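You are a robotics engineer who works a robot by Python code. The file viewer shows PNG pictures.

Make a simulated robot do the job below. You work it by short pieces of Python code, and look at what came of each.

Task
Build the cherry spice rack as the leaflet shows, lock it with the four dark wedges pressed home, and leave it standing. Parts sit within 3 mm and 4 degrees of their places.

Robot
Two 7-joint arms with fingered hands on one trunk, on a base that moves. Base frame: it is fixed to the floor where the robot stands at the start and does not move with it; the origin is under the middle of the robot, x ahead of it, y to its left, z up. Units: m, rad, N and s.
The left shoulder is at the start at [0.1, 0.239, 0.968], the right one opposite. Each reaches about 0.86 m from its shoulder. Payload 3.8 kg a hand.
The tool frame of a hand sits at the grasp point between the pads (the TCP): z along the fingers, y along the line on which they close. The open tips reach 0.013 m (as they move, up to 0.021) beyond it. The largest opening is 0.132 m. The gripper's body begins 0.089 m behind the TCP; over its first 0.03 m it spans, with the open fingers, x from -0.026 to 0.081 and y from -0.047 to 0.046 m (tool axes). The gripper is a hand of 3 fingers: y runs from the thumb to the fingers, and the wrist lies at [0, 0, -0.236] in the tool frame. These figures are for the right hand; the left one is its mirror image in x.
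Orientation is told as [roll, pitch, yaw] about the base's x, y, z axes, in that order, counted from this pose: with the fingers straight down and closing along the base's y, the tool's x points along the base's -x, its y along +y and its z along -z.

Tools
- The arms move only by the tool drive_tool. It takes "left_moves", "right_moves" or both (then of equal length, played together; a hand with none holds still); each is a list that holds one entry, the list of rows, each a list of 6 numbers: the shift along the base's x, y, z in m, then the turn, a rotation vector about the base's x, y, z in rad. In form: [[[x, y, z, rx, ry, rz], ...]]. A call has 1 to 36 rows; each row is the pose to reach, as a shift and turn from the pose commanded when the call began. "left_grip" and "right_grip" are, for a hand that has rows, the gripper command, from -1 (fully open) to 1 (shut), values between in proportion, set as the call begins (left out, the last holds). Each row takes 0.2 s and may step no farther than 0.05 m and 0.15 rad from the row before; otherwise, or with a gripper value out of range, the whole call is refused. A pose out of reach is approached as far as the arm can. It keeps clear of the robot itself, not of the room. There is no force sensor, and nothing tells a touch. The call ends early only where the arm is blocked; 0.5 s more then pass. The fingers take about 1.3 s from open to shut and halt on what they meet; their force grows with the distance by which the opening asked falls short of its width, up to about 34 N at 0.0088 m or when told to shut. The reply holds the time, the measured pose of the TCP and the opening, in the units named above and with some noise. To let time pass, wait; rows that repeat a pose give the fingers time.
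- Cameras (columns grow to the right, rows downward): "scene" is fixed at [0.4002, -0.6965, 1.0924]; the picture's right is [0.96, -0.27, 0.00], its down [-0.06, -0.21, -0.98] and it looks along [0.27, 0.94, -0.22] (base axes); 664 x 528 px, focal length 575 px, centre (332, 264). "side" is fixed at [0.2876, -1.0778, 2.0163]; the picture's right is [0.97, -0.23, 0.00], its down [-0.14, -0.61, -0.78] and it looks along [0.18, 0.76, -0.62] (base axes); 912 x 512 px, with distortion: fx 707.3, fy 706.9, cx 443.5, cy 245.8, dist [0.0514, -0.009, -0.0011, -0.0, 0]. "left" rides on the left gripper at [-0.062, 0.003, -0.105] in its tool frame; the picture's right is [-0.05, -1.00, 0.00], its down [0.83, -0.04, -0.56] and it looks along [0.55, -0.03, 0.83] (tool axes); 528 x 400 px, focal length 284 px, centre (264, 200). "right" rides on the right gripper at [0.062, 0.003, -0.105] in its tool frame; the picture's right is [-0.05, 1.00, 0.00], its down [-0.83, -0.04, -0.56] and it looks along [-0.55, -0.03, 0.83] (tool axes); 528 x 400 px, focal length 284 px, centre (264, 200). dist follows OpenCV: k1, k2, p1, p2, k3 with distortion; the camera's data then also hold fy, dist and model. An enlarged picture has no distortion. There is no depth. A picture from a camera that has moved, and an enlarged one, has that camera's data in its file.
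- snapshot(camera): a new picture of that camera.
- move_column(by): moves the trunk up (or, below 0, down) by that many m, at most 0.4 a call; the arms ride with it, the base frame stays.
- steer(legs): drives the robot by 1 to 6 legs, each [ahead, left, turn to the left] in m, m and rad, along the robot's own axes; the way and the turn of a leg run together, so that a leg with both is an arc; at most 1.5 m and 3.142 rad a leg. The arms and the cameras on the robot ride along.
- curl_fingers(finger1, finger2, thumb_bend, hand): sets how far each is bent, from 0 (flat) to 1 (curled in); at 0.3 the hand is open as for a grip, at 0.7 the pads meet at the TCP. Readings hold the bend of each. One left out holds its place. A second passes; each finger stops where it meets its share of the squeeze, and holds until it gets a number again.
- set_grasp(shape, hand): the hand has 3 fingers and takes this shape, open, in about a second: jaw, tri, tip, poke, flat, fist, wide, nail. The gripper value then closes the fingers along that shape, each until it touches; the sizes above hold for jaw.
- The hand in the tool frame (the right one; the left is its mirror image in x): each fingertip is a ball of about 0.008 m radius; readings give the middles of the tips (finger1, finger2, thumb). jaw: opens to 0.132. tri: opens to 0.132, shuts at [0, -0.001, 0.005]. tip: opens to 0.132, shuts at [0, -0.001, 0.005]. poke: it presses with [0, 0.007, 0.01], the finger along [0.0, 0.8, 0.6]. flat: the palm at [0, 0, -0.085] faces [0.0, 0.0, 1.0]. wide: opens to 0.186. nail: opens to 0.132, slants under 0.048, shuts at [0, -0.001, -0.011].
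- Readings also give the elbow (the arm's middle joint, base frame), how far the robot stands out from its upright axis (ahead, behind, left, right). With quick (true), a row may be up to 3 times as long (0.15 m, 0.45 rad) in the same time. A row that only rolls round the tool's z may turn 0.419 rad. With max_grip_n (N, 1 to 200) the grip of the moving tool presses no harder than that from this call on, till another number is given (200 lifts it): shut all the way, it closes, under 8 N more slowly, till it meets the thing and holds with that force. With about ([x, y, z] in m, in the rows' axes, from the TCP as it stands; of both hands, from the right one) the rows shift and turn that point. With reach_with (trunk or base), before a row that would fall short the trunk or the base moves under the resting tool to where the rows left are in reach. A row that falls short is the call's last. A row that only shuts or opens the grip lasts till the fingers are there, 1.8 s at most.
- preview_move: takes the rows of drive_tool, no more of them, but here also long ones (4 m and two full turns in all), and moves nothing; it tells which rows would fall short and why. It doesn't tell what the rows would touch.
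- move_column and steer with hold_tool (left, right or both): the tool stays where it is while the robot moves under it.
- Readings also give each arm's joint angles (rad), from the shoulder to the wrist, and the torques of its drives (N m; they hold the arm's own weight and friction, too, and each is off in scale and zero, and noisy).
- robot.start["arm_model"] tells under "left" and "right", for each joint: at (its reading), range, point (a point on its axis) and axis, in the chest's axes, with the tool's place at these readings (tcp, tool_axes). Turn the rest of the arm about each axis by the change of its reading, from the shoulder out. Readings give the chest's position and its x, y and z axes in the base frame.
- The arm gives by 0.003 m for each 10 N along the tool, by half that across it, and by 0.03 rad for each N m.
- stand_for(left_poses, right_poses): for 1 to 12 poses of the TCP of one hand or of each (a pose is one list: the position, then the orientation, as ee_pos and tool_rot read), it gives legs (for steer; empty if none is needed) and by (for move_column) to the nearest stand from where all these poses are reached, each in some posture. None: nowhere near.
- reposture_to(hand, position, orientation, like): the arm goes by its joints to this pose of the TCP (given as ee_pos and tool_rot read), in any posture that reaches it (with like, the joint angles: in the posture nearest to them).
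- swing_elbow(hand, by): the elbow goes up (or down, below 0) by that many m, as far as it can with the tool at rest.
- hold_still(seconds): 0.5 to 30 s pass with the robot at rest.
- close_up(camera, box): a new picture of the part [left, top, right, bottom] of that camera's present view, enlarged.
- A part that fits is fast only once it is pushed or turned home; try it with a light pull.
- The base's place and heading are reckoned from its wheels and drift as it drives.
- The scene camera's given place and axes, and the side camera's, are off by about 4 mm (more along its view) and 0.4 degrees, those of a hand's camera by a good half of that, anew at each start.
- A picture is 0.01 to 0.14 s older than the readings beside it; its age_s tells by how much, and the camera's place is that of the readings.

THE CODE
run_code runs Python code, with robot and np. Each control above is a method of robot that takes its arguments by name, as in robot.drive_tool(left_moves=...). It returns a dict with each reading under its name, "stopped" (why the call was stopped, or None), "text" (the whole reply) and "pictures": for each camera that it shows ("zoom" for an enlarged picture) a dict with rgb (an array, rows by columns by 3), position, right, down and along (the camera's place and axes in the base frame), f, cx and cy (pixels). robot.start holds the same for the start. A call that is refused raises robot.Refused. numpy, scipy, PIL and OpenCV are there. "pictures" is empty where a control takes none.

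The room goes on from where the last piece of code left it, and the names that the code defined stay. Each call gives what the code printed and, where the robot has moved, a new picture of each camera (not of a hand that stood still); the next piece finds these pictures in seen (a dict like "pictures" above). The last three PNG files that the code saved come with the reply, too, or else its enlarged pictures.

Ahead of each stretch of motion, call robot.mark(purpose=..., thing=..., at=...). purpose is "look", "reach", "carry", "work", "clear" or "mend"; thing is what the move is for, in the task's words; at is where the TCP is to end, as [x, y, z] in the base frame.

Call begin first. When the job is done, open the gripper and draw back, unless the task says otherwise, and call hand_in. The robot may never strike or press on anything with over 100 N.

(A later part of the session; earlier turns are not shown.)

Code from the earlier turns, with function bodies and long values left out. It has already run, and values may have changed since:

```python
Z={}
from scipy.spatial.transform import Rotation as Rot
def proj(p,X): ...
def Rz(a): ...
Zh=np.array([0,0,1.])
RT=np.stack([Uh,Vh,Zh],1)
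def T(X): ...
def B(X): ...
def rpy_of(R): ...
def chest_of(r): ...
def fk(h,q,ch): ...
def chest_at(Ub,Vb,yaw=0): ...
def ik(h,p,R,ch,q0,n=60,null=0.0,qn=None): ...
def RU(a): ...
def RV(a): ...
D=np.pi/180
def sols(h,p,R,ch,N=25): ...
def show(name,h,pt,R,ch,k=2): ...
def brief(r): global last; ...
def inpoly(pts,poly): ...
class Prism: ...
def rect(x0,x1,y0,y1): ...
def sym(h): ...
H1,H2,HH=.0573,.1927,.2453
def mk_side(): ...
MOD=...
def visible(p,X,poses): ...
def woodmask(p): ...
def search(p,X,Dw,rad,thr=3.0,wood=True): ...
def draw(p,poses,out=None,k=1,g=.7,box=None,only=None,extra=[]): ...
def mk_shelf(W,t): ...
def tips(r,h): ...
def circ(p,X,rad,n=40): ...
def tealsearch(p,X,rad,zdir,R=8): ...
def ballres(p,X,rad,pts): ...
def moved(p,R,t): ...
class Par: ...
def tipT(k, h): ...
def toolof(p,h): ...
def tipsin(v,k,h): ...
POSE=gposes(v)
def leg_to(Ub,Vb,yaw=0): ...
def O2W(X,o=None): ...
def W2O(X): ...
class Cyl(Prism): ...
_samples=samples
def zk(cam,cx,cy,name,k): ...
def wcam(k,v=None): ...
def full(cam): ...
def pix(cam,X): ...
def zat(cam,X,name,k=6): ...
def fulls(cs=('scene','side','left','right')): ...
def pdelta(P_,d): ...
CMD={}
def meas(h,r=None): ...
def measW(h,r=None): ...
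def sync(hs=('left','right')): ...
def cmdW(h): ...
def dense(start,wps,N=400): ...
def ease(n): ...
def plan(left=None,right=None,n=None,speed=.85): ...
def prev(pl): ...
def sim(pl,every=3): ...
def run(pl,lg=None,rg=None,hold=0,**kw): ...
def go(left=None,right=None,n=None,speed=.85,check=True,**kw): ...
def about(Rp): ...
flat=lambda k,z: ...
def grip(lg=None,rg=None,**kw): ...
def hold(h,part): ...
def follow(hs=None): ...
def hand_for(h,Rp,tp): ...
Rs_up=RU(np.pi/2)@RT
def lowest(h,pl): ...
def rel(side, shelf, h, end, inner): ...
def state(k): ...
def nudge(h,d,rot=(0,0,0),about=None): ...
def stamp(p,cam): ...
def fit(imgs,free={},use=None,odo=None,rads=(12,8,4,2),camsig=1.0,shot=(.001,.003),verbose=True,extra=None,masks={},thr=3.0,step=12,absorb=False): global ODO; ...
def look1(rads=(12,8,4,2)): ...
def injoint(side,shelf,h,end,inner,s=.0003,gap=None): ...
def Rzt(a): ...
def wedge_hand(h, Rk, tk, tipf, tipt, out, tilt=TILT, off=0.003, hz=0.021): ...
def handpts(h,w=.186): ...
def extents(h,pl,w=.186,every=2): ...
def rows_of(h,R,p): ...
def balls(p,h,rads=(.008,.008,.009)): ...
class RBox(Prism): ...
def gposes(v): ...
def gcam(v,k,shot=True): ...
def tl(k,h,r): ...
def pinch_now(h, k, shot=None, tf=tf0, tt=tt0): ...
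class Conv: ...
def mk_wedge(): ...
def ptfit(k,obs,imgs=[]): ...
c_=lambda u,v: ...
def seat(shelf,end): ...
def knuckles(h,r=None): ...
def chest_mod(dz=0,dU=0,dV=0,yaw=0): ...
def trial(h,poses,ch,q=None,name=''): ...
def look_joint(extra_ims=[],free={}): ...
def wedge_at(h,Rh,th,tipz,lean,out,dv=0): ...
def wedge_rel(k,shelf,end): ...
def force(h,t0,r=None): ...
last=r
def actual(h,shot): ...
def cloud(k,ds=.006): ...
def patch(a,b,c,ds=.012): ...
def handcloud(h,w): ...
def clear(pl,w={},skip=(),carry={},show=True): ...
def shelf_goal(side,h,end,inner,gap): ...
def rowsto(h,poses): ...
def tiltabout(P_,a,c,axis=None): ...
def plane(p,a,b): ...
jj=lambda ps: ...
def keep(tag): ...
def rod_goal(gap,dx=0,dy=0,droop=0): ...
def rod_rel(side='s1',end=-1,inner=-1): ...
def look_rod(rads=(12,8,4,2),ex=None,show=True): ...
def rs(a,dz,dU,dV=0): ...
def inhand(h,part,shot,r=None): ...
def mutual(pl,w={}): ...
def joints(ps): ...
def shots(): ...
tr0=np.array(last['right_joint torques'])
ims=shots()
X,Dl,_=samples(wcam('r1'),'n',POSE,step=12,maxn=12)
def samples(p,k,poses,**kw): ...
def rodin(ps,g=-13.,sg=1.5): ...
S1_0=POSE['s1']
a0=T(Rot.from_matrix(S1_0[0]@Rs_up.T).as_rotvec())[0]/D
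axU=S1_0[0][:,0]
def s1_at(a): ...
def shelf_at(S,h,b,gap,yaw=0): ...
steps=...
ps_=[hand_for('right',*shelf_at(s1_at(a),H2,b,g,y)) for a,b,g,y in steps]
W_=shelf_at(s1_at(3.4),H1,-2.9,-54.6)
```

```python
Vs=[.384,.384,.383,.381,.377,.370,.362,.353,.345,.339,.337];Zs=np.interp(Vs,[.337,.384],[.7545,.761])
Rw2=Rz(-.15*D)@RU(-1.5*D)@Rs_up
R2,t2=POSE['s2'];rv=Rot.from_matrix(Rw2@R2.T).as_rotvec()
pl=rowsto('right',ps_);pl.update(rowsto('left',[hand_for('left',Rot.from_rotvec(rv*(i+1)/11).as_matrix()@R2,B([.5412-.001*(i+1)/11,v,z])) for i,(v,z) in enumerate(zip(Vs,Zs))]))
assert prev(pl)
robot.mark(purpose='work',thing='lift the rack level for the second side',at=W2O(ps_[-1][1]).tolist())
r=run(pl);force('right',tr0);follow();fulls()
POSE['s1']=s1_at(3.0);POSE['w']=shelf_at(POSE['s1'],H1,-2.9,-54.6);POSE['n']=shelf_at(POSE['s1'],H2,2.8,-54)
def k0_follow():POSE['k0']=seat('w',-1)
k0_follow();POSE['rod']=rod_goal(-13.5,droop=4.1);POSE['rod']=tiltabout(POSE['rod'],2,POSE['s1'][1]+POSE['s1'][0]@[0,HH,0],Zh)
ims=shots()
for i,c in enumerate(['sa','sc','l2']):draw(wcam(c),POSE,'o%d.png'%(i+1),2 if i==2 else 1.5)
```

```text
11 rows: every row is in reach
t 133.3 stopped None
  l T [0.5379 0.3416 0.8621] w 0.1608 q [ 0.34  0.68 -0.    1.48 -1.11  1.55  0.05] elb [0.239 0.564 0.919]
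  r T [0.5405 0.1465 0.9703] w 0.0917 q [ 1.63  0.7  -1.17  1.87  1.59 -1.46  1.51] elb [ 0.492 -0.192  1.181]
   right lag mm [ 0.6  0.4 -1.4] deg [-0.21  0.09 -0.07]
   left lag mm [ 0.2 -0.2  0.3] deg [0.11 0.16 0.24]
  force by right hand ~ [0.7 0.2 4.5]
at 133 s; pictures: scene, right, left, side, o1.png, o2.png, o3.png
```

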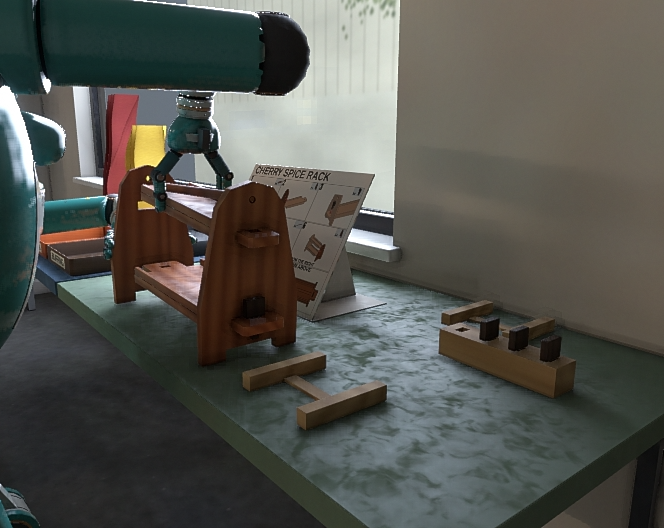

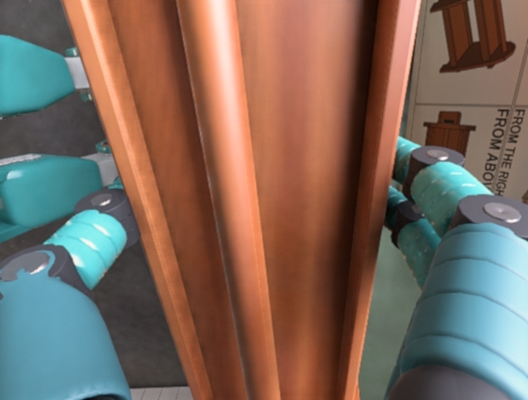

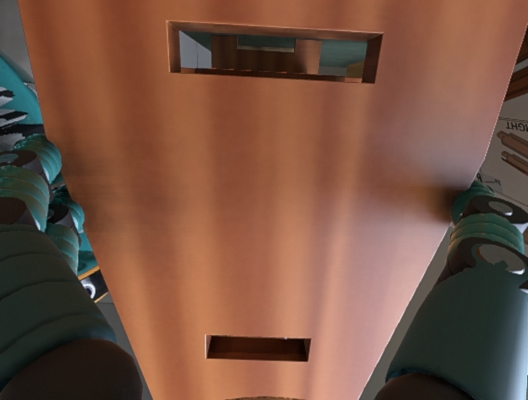

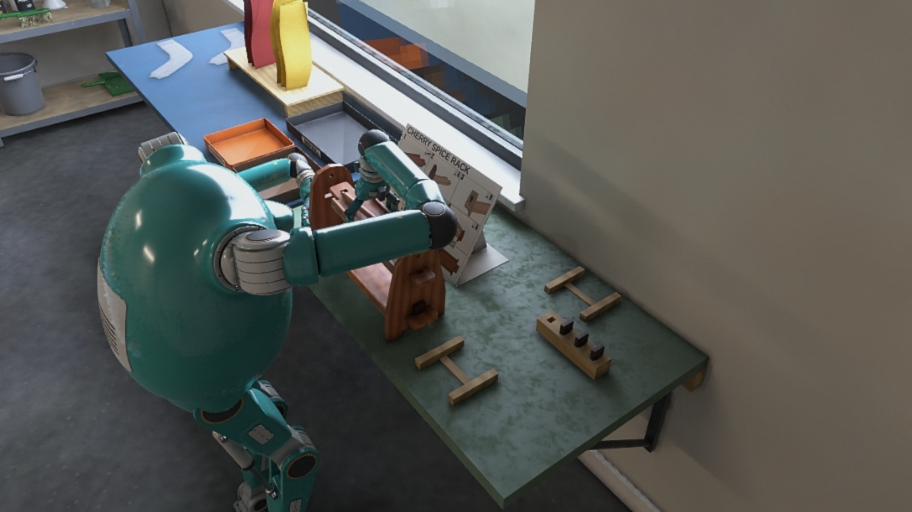

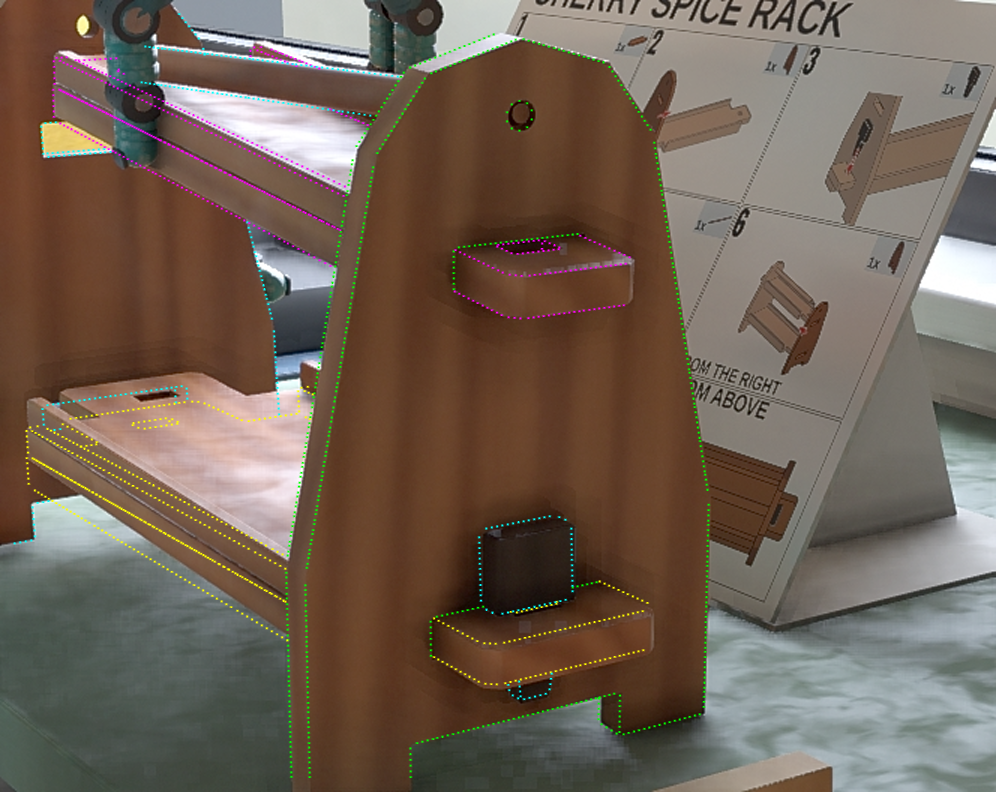

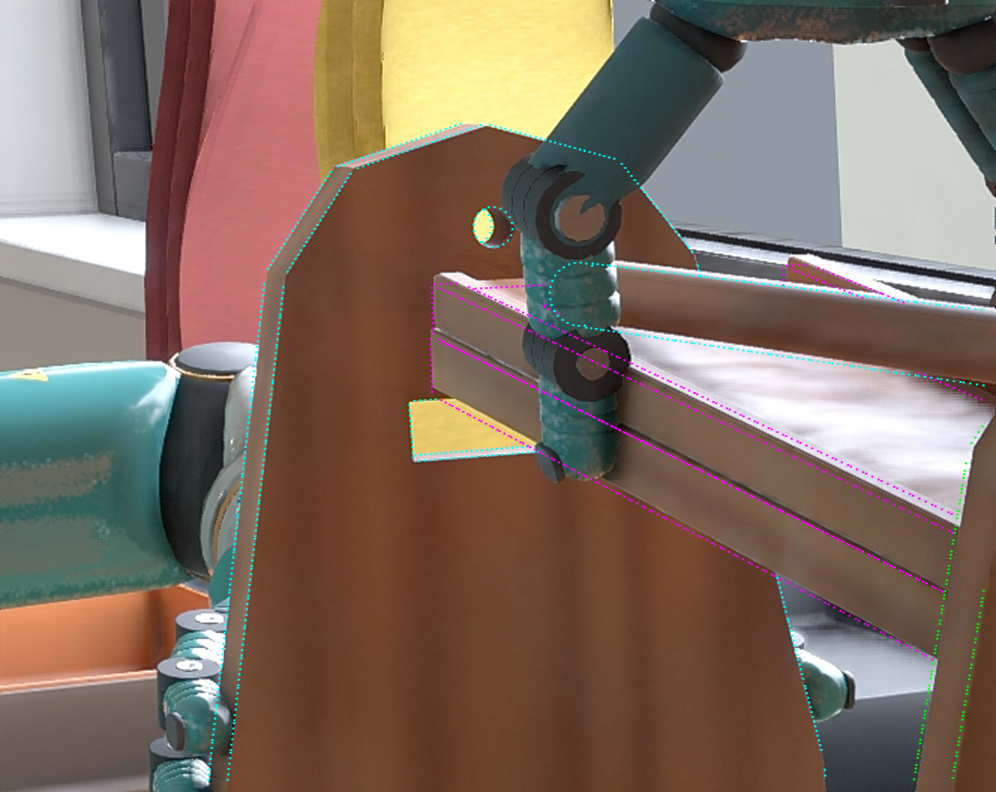

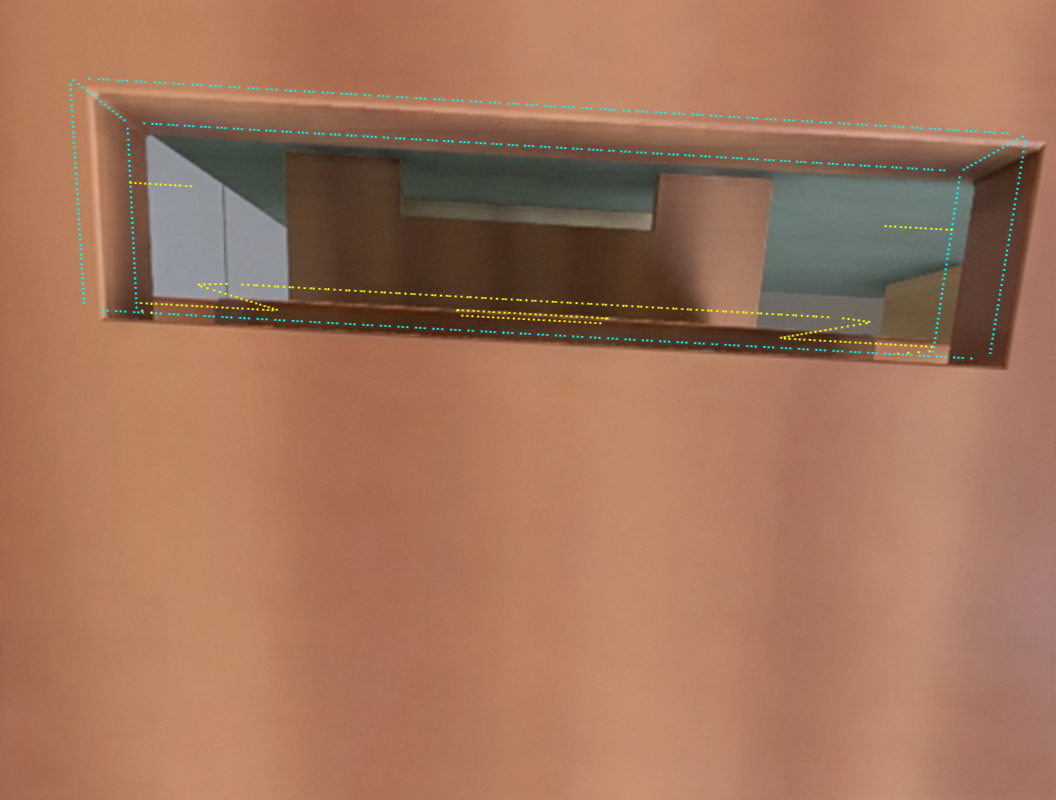

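```python
POSE['w']=shelf_at(POSE['s1'],H1,-.3,-54.6);k0_follow()
ALL={'s2':(.003,.02),'rod':(.003,.03),'n':(.002,.01),'s1':(.002,.01),'w':(.003,.02)}
def report():
    inhand('left','s2','l1');rod_rel();[state(k) for k in('s1','w','n','s2')]
    print('  s1:');rel('s1','n',H2,-1,-1);rel('s1','w',H1,-1,-1);print('  s2: upper, lower');rel('s2','n',H2,1,1);rel('s2','w',H1,1,1)
fit(ims,ALL,use=['s2','rod','s1','n','w'],rads=(14,10,6,3,2),extra=joints);k0_follow();report()
for i,c in enumerate(['sd','dr','l2']):draw(wcam(c,fit.v),POSE,'o%d.png'%(i+1),2 if i==2 else 1.5)
```

```text
s2 moved [ 0.86  1.19 -0.22] [0.08 0.07 0.11] sd [0.5 0.5 0.5] [0.07 0.05 0.09]
  rod moved [ 0.18 -2.69  1.12] [0.25 0.01 0.02] sd [0.4 0.7 0.4] [0.1  1.72 0.09]
  n moved [ 0.36 -1.19  1.11] [ 0.27  0.26 -0.11] sd [0.4 0.5 0.4] [0.03 0.15 0.05]
  s1 moved [ 0.18 -1.55  0.37] [ 0.21 -0.01  0.02] sd [0.5 0.5 0.4] [0.09 0.07 0.09]
  w moved [ 0.48 -1.98 -0.28] [-0.23  0.05 -0.05] sd [0.4 0.5 0.4] [0.04 0.09 0.05]
  in/found/all r1:rod 22/24/24 r1:n 45/60/72 l1:s2 112/113/122 l1:s1 14/17/17 l1:w 10/11/14 l2:s2 66/70/71 l2:s1 30/33/37 l2:w 16/19/19 sc:s2 82/91/101 sc:rod 17/17/33 sc:s1 18/18/22 sc:n 21/24/30 sd:s2 65/65/75 sd:s1 21/21/27 sd:n 19/21/21 sd:w 62/63/64 sa:s2 24/24/25 sa:rod 12/12/18 sa:s1 99/103/141 sa:n 40/41/54 sa:w 58/59/73 dr:s2 43/43/110 dr:rod 13/14/33 dr:n 35/38/63 da:s1 61/61/125 da:n 32/33/68 da:w 33/35/66
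  cam {'right': [-0.6, 0.1, 0.0, 2.3, -0.5, 0.4], 'left[': [-0.8, 0.4, -2.1, 1.0, -0.7, 1.2], 'scene': [0.3, 0.1, -0.1, 0.0, 0.3, 0.1], 'side': [0.1, -0.1, 0.1, -0.1, 0.3, -0.2]}
  tips in s2 [array([-88.8,  97.4,  -4.9]), array([-85.3, 119.9,   2.4]), array([ 88.1, 109.8,  -1.4])] hand z in part [-0.007 -0.229  0.973] hand x [-0.006  0.973  0.229]
  peg tip vs hole: across 0.30 up 0.55 gap -13.71 mm; axis across -2.00 up -4.06 deg
   s1 [ 0.5393 -0.045   0.7504] [ 3.21  0.   -0.13]
   w [0.5401 0.1091 0.8144] [ 2.47  0.06 -0.21]
   n [0.54   0.1028 0.9596] [ 6.07  0.26 -0.28]
   s2 [0.5411 0.3382 0.7543] [-1.42  0.07 -0.04]
  s1:
  tenon end vs slot: across -0.32  up -2.34  gap -52.78 mm; turn about U,V,Z [ 2.86  0.26 -0.14]
  tenon end vs slot: across 0.09  up 0.63  gap -54.83 mm; turn about U,V,Z [-0.75  0.06 -0.07]
  s2: upper, lower
  tenon end vs slot: across -0.28  up 33.39  gap 29.88 mm; turn about U,V,Z [ 7.49  0.19 -0.25]
  tenon end vs slot: across -0.30  up 11.01  gap 18.67 mm; turn about U,V,Z [ 3.89 -0.01 -0.17]
at 133 s; pictures: o1.png, o2.png, o3.png
```

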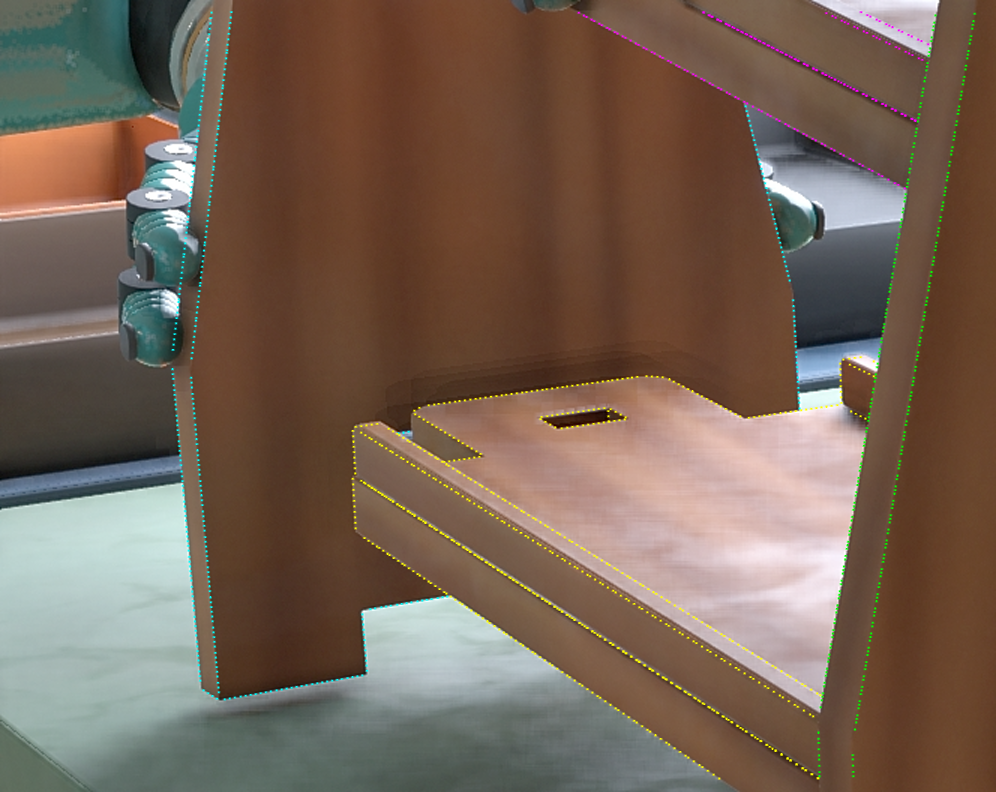

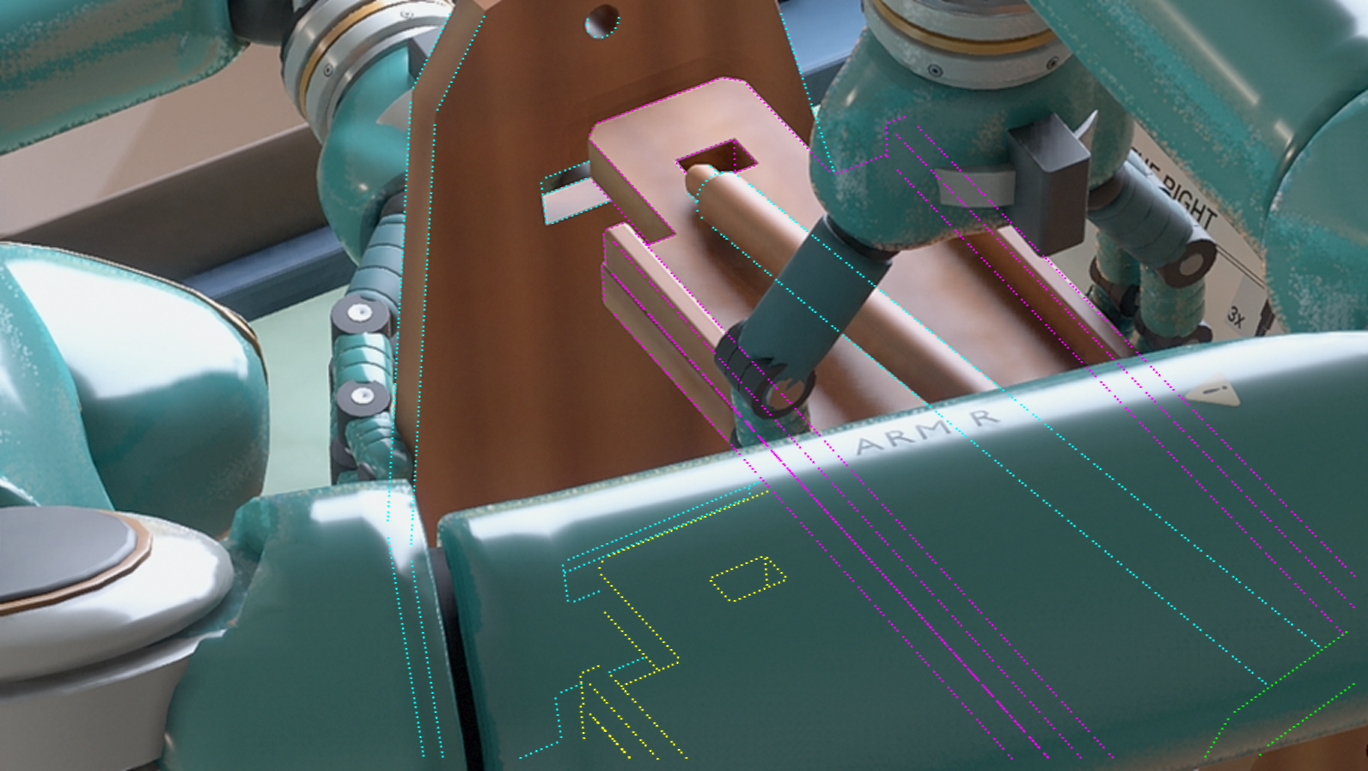

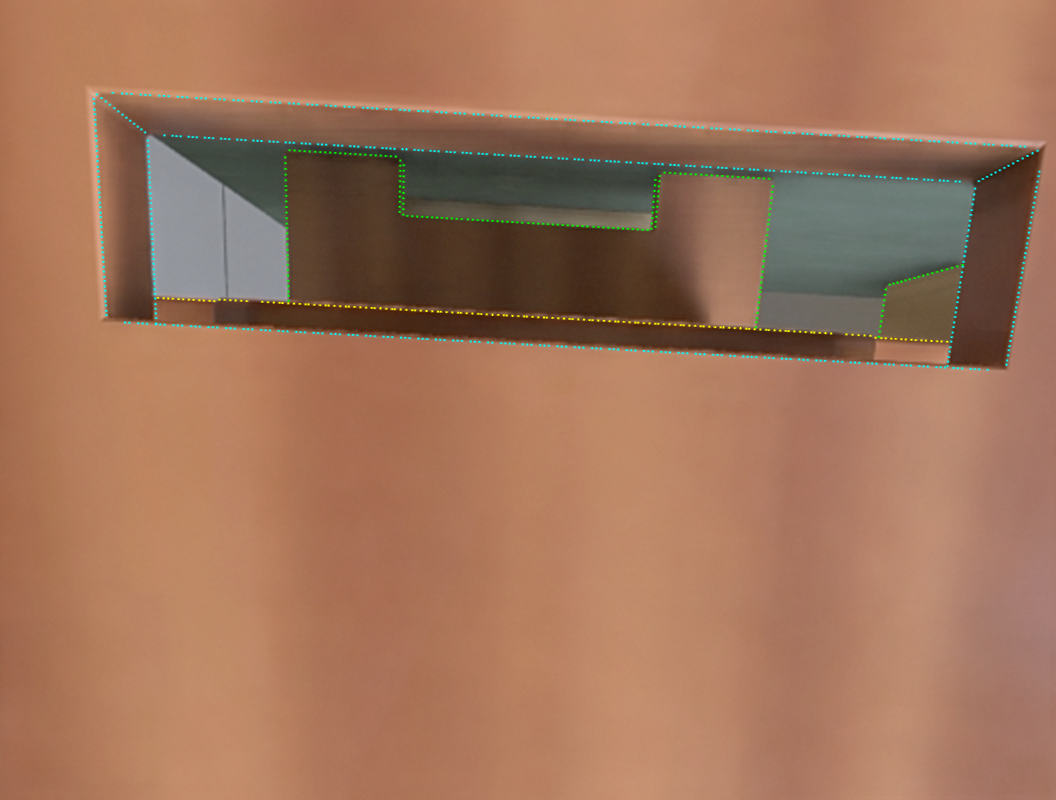

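```python
hold('left','s2');hold('right','n')
axU=POSE['s1'][0][:,0];Pout=POSE['s1'][1]+POSE['s1'][0]@[0,0,.0075]
def side_goal(shelf,h,gap,lean,dx=0,dy=0,P_=None,yaw=None):
    # side 2 with its slot's inner mouth centred before the tenon's end
    Rw,tw=P_ or POSE[shelf];e=tw+Rw@[0,.2048,0];yw=np.arctan2(-T(Rw[:,1])[0],T(Rw[:,1])[1]) if yaw is None else yaw*D
    Rg=Rz(yw)@RU(lean*D)@Rs_up;m=e+Rw[:,1]*gap*1e-3+Rg[:,0]*dx*1e-3+Rg[:,1]*dy*1e-3
    return Rg,m-Rg@[0,h,.0075]
da=-1.7
new={k:tiltabout(POSE[k],da,Pout,axU) for k in('s1','w','n','rod')}
G2=side_goal('w',H1,3,-3.5,P_=new['w']);print(T(G2[1]),T(G2[1]+G2[0]@[0,0,-.0075]))
pl=plan(left=[hand_for('left',*G2)],right=[hand_for('right',*new['n'])],n=4);assert prev(pl)
robot.mark(purpose='carry',thing='second side',at=W2O(hand_for('left',*G2)[1]).tolist())
r=run(pl);POSE.update(new);follow();k0_follow();fulls();ims=shots()
ALL={'s2':(.002,.01),'rod':(.002,.02),'n':(.002,.01),'s1':(.002,.01),'w':(.002,.01)}
fit(ims,ALL,use=['s2','rod','s1','n','w'],rads=(12,8,4,2),extra=joints);k0_follow();report()
for i,c in enumerate(['sd','l2']):draw(wcam(c,fit.v),POSE,'o%d.png'%(i+1),2 if i==1 else 1.5)
```

```text
[0.5409 0.3227 0.7547] [0.5409 0.3302 0.7543]
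4 rows: every row is in reach
t 134.3 stopped None
  l T [0.5371 0.3311 0.8631] w 0.1609 q [ 0.34  0.65 -0.01  1.48 -1.1   1.54  0.04] elb [0.238 0.561 0.913]
  r T [0.5406 0.1537 0.9651] w 0.0917 q [ 1.64  0.66 -1.19  1.84  1.58 -1.47  1.52] elb [ 0.497 -0.182  1.18 ]
   left lag mm [-0.4  0.9  0.9] deg [ 0.06 -0.04 -0.08]
   right lag mm [ 0.8  1.2 -0.7] deg [-0.06 -0.13 -0.22]
  s2 moved [1.09 0.5  0.69] [-0.26 -0.26 -0.05] sd [0.5 0.5 0.4] [0.12 0.06 0.11]
  rod moved [ 0.16 -0.57 -0.2 ] [-0.08 -0.01 -0.11] sd [0.4 0.6 0.4] [0.09 1.14 0.1 ]
  n moved [ 0.17 -0.13 -0.15] [-0.11  0.02 -0.1 ] sd [0.4 0.5 0.4] [0.03 0.15 0.04]
  s1 moved [-0.09 -0.37  0.15] [-0.05 -0.02  0.02] sd [0.4 0.5 0.4] [0.09 0.07 0.09]
  w moved [-0.13 -0.46  0.04] [-0.08  0.09 -0.02] sd [0.4 0.5 0.4] [0.04 0.09 0.05]
  in/found/all r1:rod 21/24/24 r1:n 42/60/72 l1:s2 109/110/121 l1:w 8/22/25 l2:s2 56/58/69 l2:w 7/17/29 sc:s2 67/76/93 sc:rod 15/15/34 sc:s1 25/25/29 sc:n 21/23/29 sd:s2 82/83/90 sd:s1 19/19/29 sd:n 18/20/21 sd:w 58/62/63 sa:s2 24/26/26 sa:rod 12/14/18 sa:s1 100/106/142 sa:n 38/40/52 sa:w 60/62/73 dr:s2 35/35/89 dr:rod 15/15/33 dr:s1 10/11/28 dr:n 35/39/63 da:s1 62/67/122 da:n 34/38/68 da:w 38/38/62
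  cam {'right': [-1.3, -0.1, 0.5, 2.9, -0.4, -0.6], 'left[': [-0.1, 0.5, -1.7, 1.5, -0.4, 1.1], 'scene': [0.2, -0.0, -0.0, -0.0, 0.4, 0.1], 'side': [0.2, -0.0, -0.2, -0.1, 0.2, -0.1]}
  tips in s2 [array([-89.5,  97.3,  -4.9]), array([-86. , 119.8,   2.4]), array([ 87.4, 109.8,  -1.1])] hand z in part [-0.008 -0.23   0.973] hand x [-0.007  0.973  0.23 ]
  peg tip vs hole: across 0.32 up 0.43 gap -14.14 mm; axis across -1.87 up -4.09 deg
   s1 [ 0.5392 -0.0453  0.7503] [ 1.46 -0.02 -0.11]
   w [0.5399 0.1105 0.8096] [ 0.69  0.15 -0.23]
   n [0.5401 0.1088 0.9547] [ 4.27  0.27 -0.39]
   s2 [0.5419 0.3232 0.7554] [-3.76 -0.25 -0.27]
  s1:
  tenon end vs slot: across -0.38  up -2.32  gap -52.74 mm; turn about U,V,Z [ 2.81  0.29 -0.28]
  tenon end vs slot: across -0.02  up 0.76  gap -54.97 mm; turn about U,V,Z [-0.77  0.17 -0.12]
  s2: upper, lower
  tenon end vs slot: across 0.65  up 20.72  gap 16.73 mm; turn about U,V,Z [ 8.03  0.5  -0.12]
  tenon end vs slot: across -0.88  up -1.26  gap 4.14 mm; turn about U,V,Z [4.45 0.4  0.03]
at 134 s; pictures: scene, right, left, side, o1.png, o2.png
```

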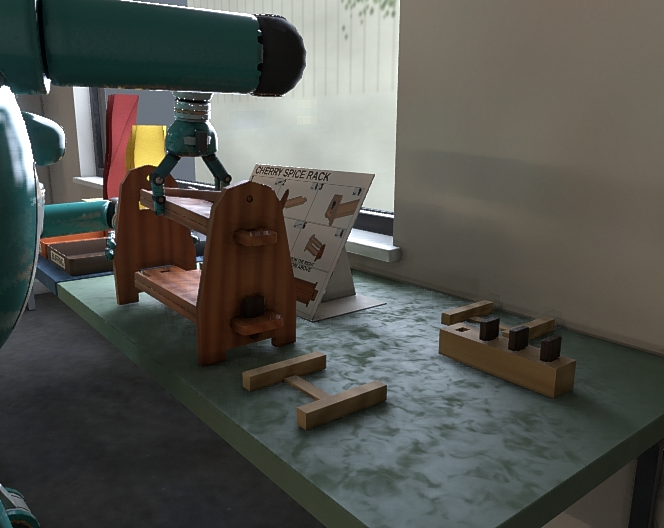

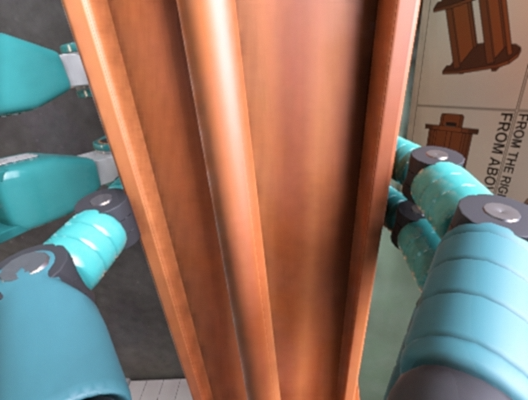

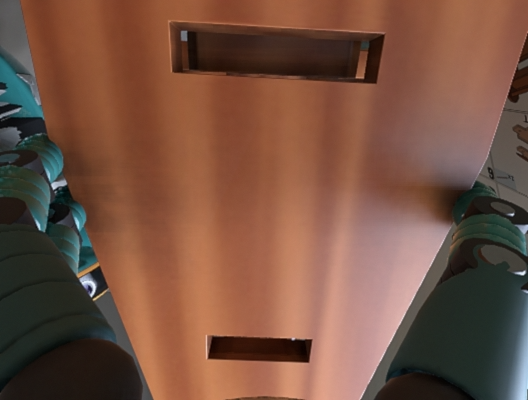

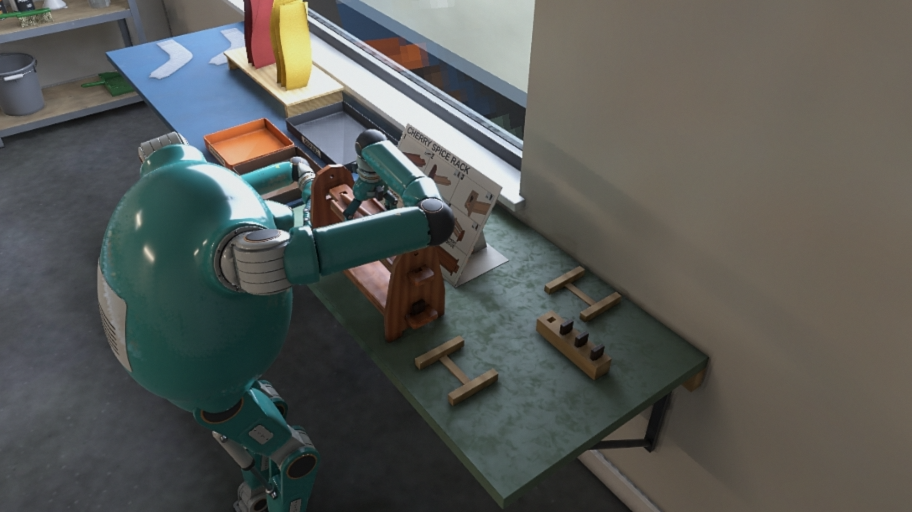

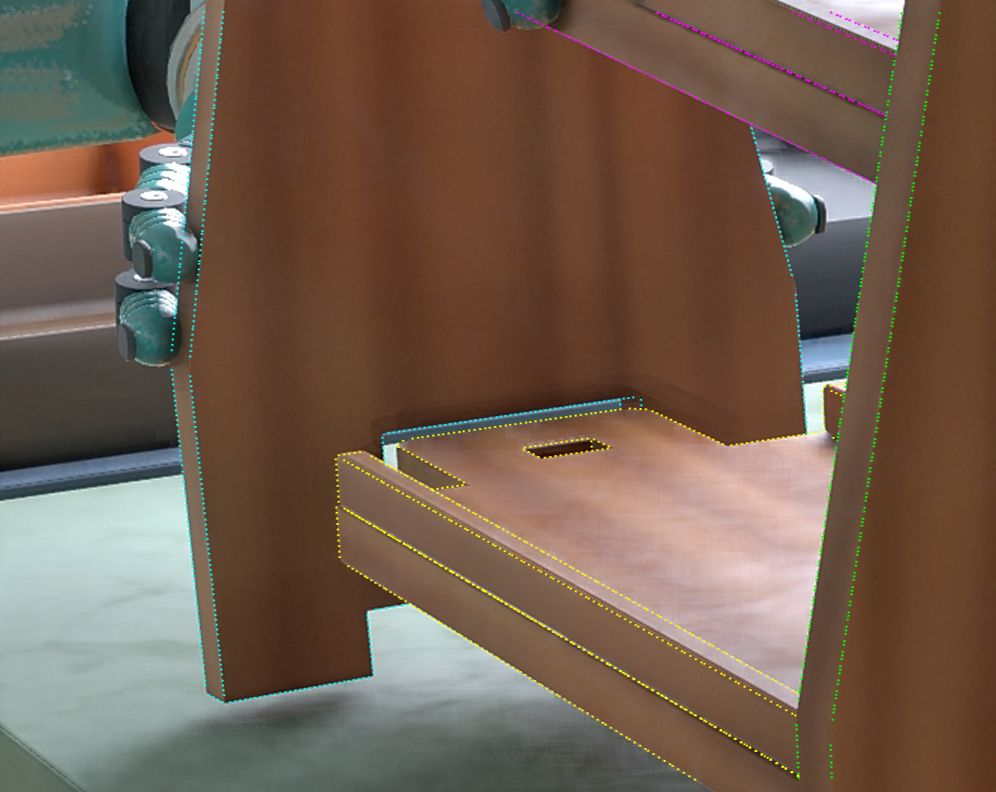

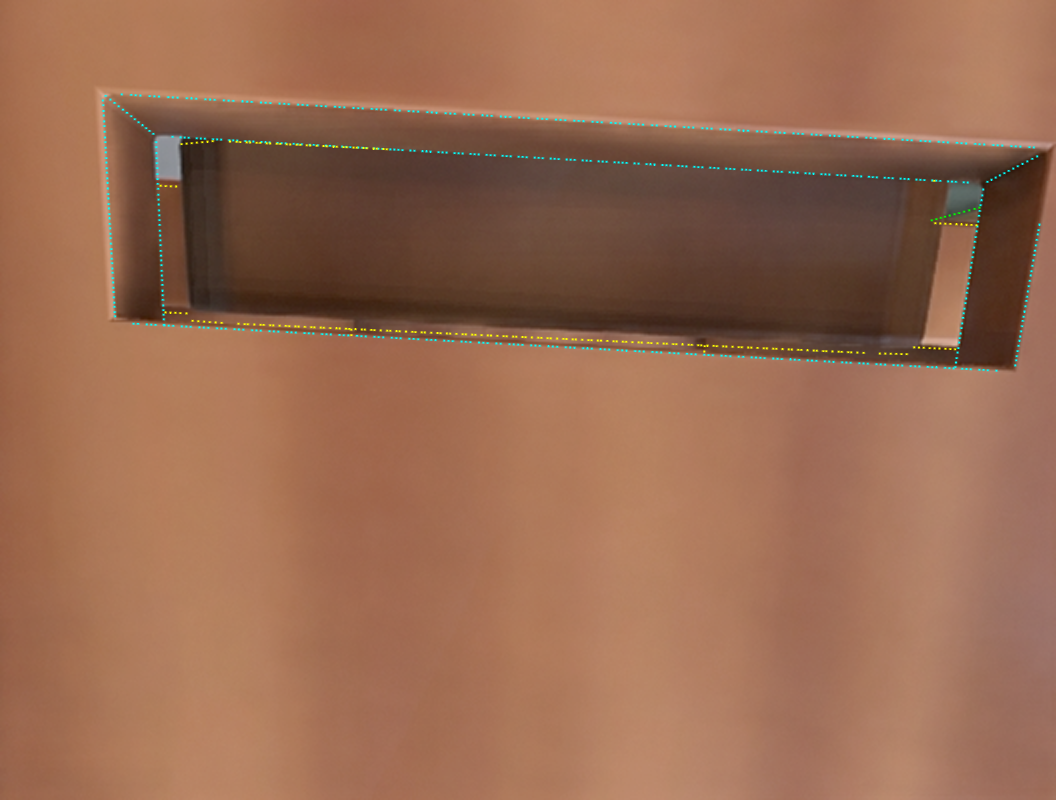

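```python
zk('left',205,52,'l3',6);zk('left',345,58,'l4',6)
e=POSE['w'][1]+POSE['w'][0]@[0,.2048,0];zat('scene',e,'se',6);u=proj(wcam('se',fit.v),e)[0].astype(int)
draw(wcam('l3',fit.v),POSE,'o1.png',2,g=.5);draw(wcam('l4',fit.v),POSE,'o2.png',2,g=.5);draw(wcam('se',fit.v),POSE,'o3.png',5,box=(u[0]-135,u[1]-70,u[0]+135,u[1]+60))
```

```text
at 134 s; pictures: o1.png, o2.png, o3.png
```

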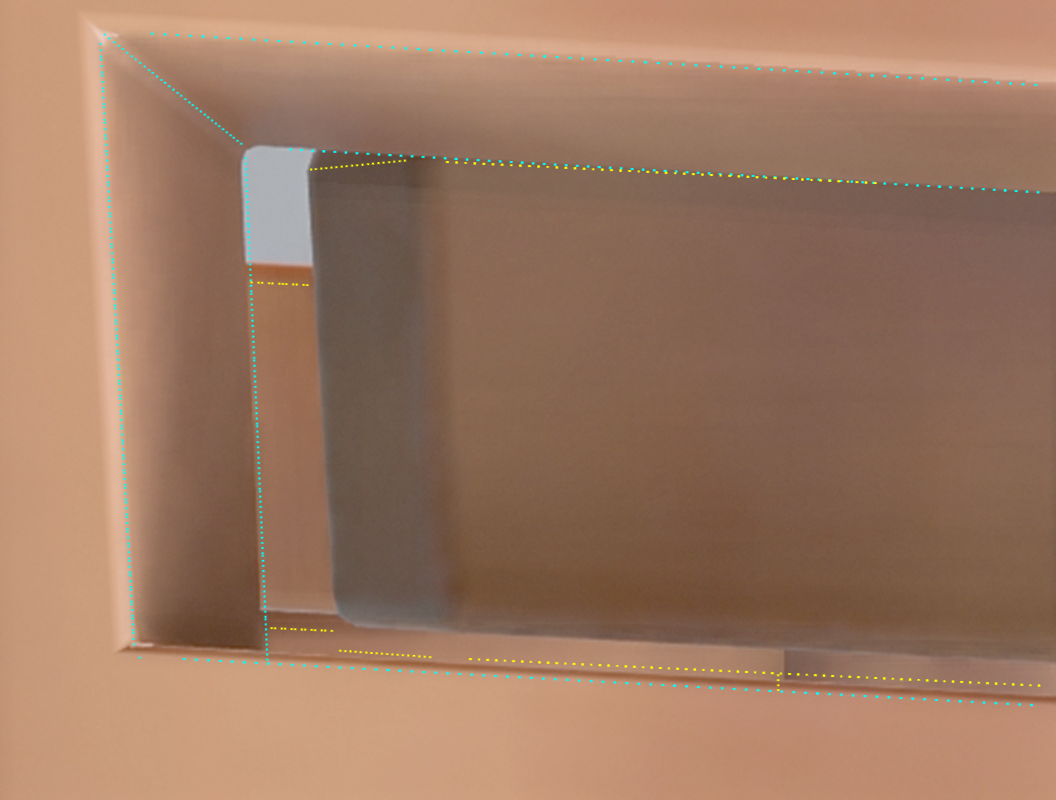

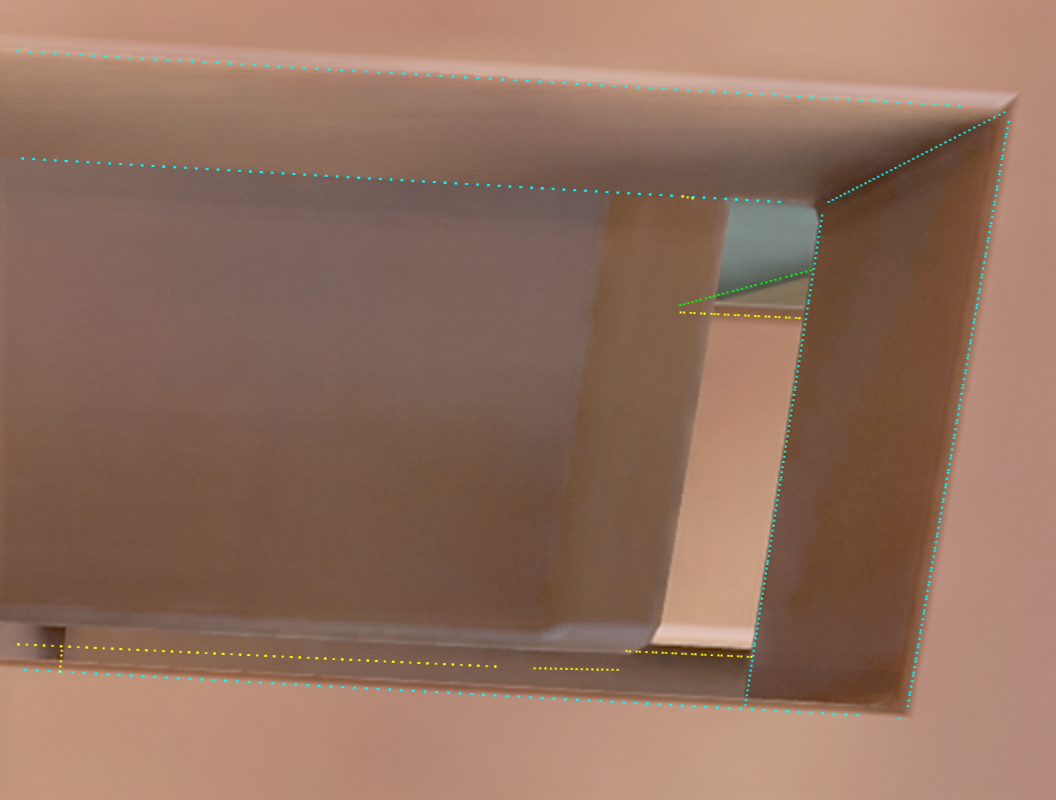

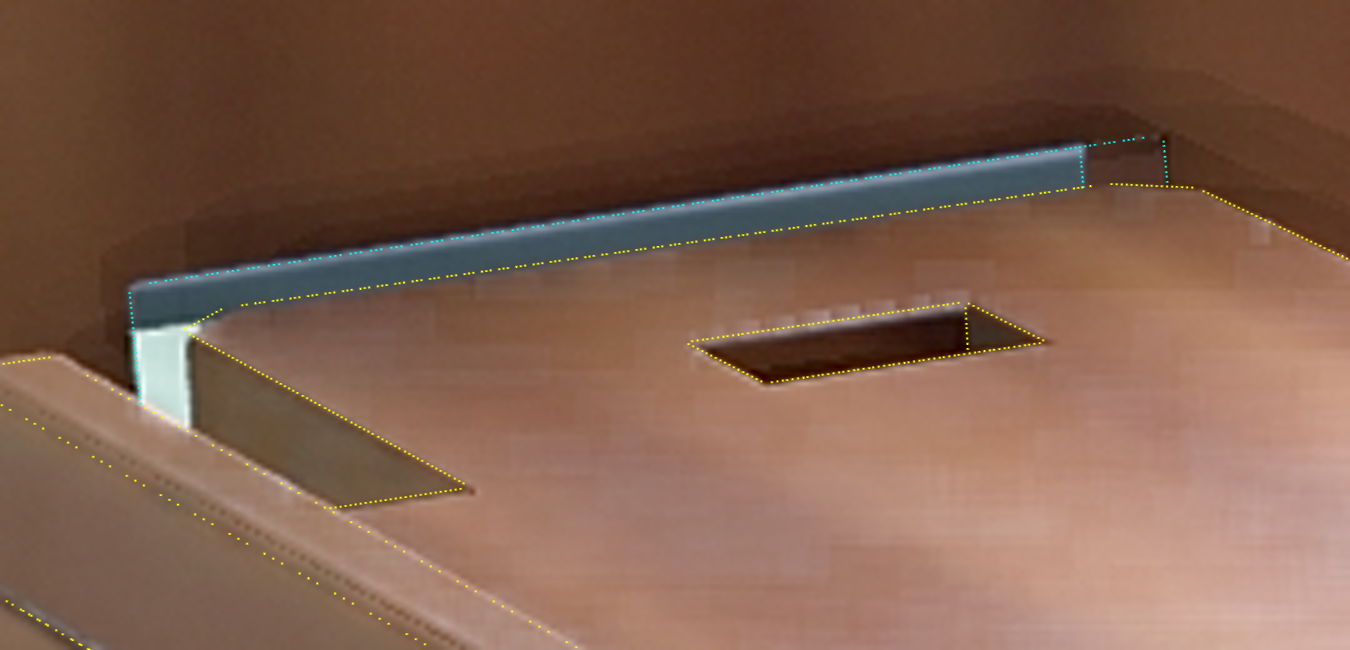

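```python
POSE['s2']=(POSE['s2'][0],POSE['s2'][1]+B([-.0005,-.0019,.0005]))
sh=Z['l1']['shot'];Rc=np.stack([wcam('l1')[k] for k in('right','down','along')],1)
ims2=ims+['l3','l4','se']
fit(ims2,ALL,use=['s2','rod','s1','n','w'],rads=(10,8,5,3,2),extra=joints,shot=(.002,.003),thr=2.0);k0_follow();report()
draw(wcam('l3',fit.v),POSE,'o1.png',2,g=.5);draw(wcam('l4',fit.v),POSE,'o2.png',2,g=.5)
```

```text
s2 moved [-0.83 -0.84  0.44] [-0.49  0.23  0.04] sd [0.5 0.5 0.5] [0.08 0.05 0.09]
  rod moved [0.41 0.84 0.14] [0.06 0.   0.03] sd [0.5 0.7 0.5] [0.09 1.14 0.1 ]
  n moved [ 0.46  1.2  -0.01] [ 0.03 -0.02  0.01] sd [0.5 0.5 0.5] [0.03 0.15 0.04]
  s1 moved [ 0.44  1.19 -0.14] [-0.03  0.04 -0.15] sd [0.5 0.5 0.4] [0.07 0.06 0.08]
  w moved [-0.27  1.94  0.45] [ 0.31 -0.19  0.41] sd [0.5 0.5 0.5] [0.03 0.06 0.05]
  in/found/all r1:rod 22/24/24 r1:n 44/62/72 l1:s2 109/110/120 l1:w 26/27/30 l2:s2 60/64/68 l2:w 25/26/32 sc:s2 66/76/93 sc:rod 15/15/34 sc:s1 27/27/29 sc:n 17/24/29 sd:s2 79/81/87 sd:s1 24/24/29 sd:n 15/20/21 sd:w 38/43/63 sa:s2 23/26/26 sa:rod 13/14/18 sa:s1 114/120/142 sa:n 39/42/52 sa:w 56/67/71 dr:s2 29/36/88 dr:rod 15/15/33 dr:s1 10/12/28 dr:n 35/39/63 da:s1 88/91/124 da:n 38/43/68 da:w 29/50/60 l3:s2 46/58/67 l3:w 28/30/33 l4:s2 42/54/66 l4:w 21/24/34 se:s2 83/85/93 se:s1 25/25/28 se:n 7/7/8 se:w 33/42/70
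  cam {'right': [-1.0, -0.0, 0.6, 3.1, 0.7, -0.9], 'left[': [-1.7, -0.2, 0.4, -5.0, 4.8, -1.4], 'scene': [0.4, 0.2, -0.6, 0.4, 0.2, 0.3], 'side': [-0.1, -0.3, 0.4, 0.2, 0.3, -0.1]}
  tips in s2 [array([-89.6,  97.4,  -4.5]), array([-86. , 119.9,   2.8]), array([ 87.4, 109.8,  -1.3])] hand z in part [-0.005 -0.232  0.973] hand x [-0.006  0.973  0.232]
  peg tip vs hole: across 0.27 up 0.54 gap -14.61 mm; axis across -2.05 up -4.00 deg
   s1 [ 0.5397 -0.0442  0.7502] [ 1.43  0.02 -0.26]
   w [0.5397 0.1124 0.8101] [ 1.   -0.03  0.18]
   n [0.5406 0.11   0.9547] [ 4.3   0.25 -0.38]
   s2 [0.5406 0.3205 0.7563] [-4.25 -0.03 -0.22]
  s1:
  tenon end vs slot: across -0.32  up -2.34  gap -52.81 mm; turn about U,V,Z [ 2.87  0.23 -0.12]
  tenon end vs slot: across 0.83  up 0.18  gap -54.24 mm; turn about U,V,Z [-0.43 -0.05  0.44]
  s2: upper, lower
  tenon end vs slot: across 1.55  up 19.97  gap 14.58 mm; turn about U,V,Z [ 8.55  0.26 -0.17]
  tenon end vs slot: across -1.54  up -0.40  gap 0.01 mm; turn about U,V,Z [5.25 0.   0.4 ]
at 134 s; pictures: o1.png, o2.png
```

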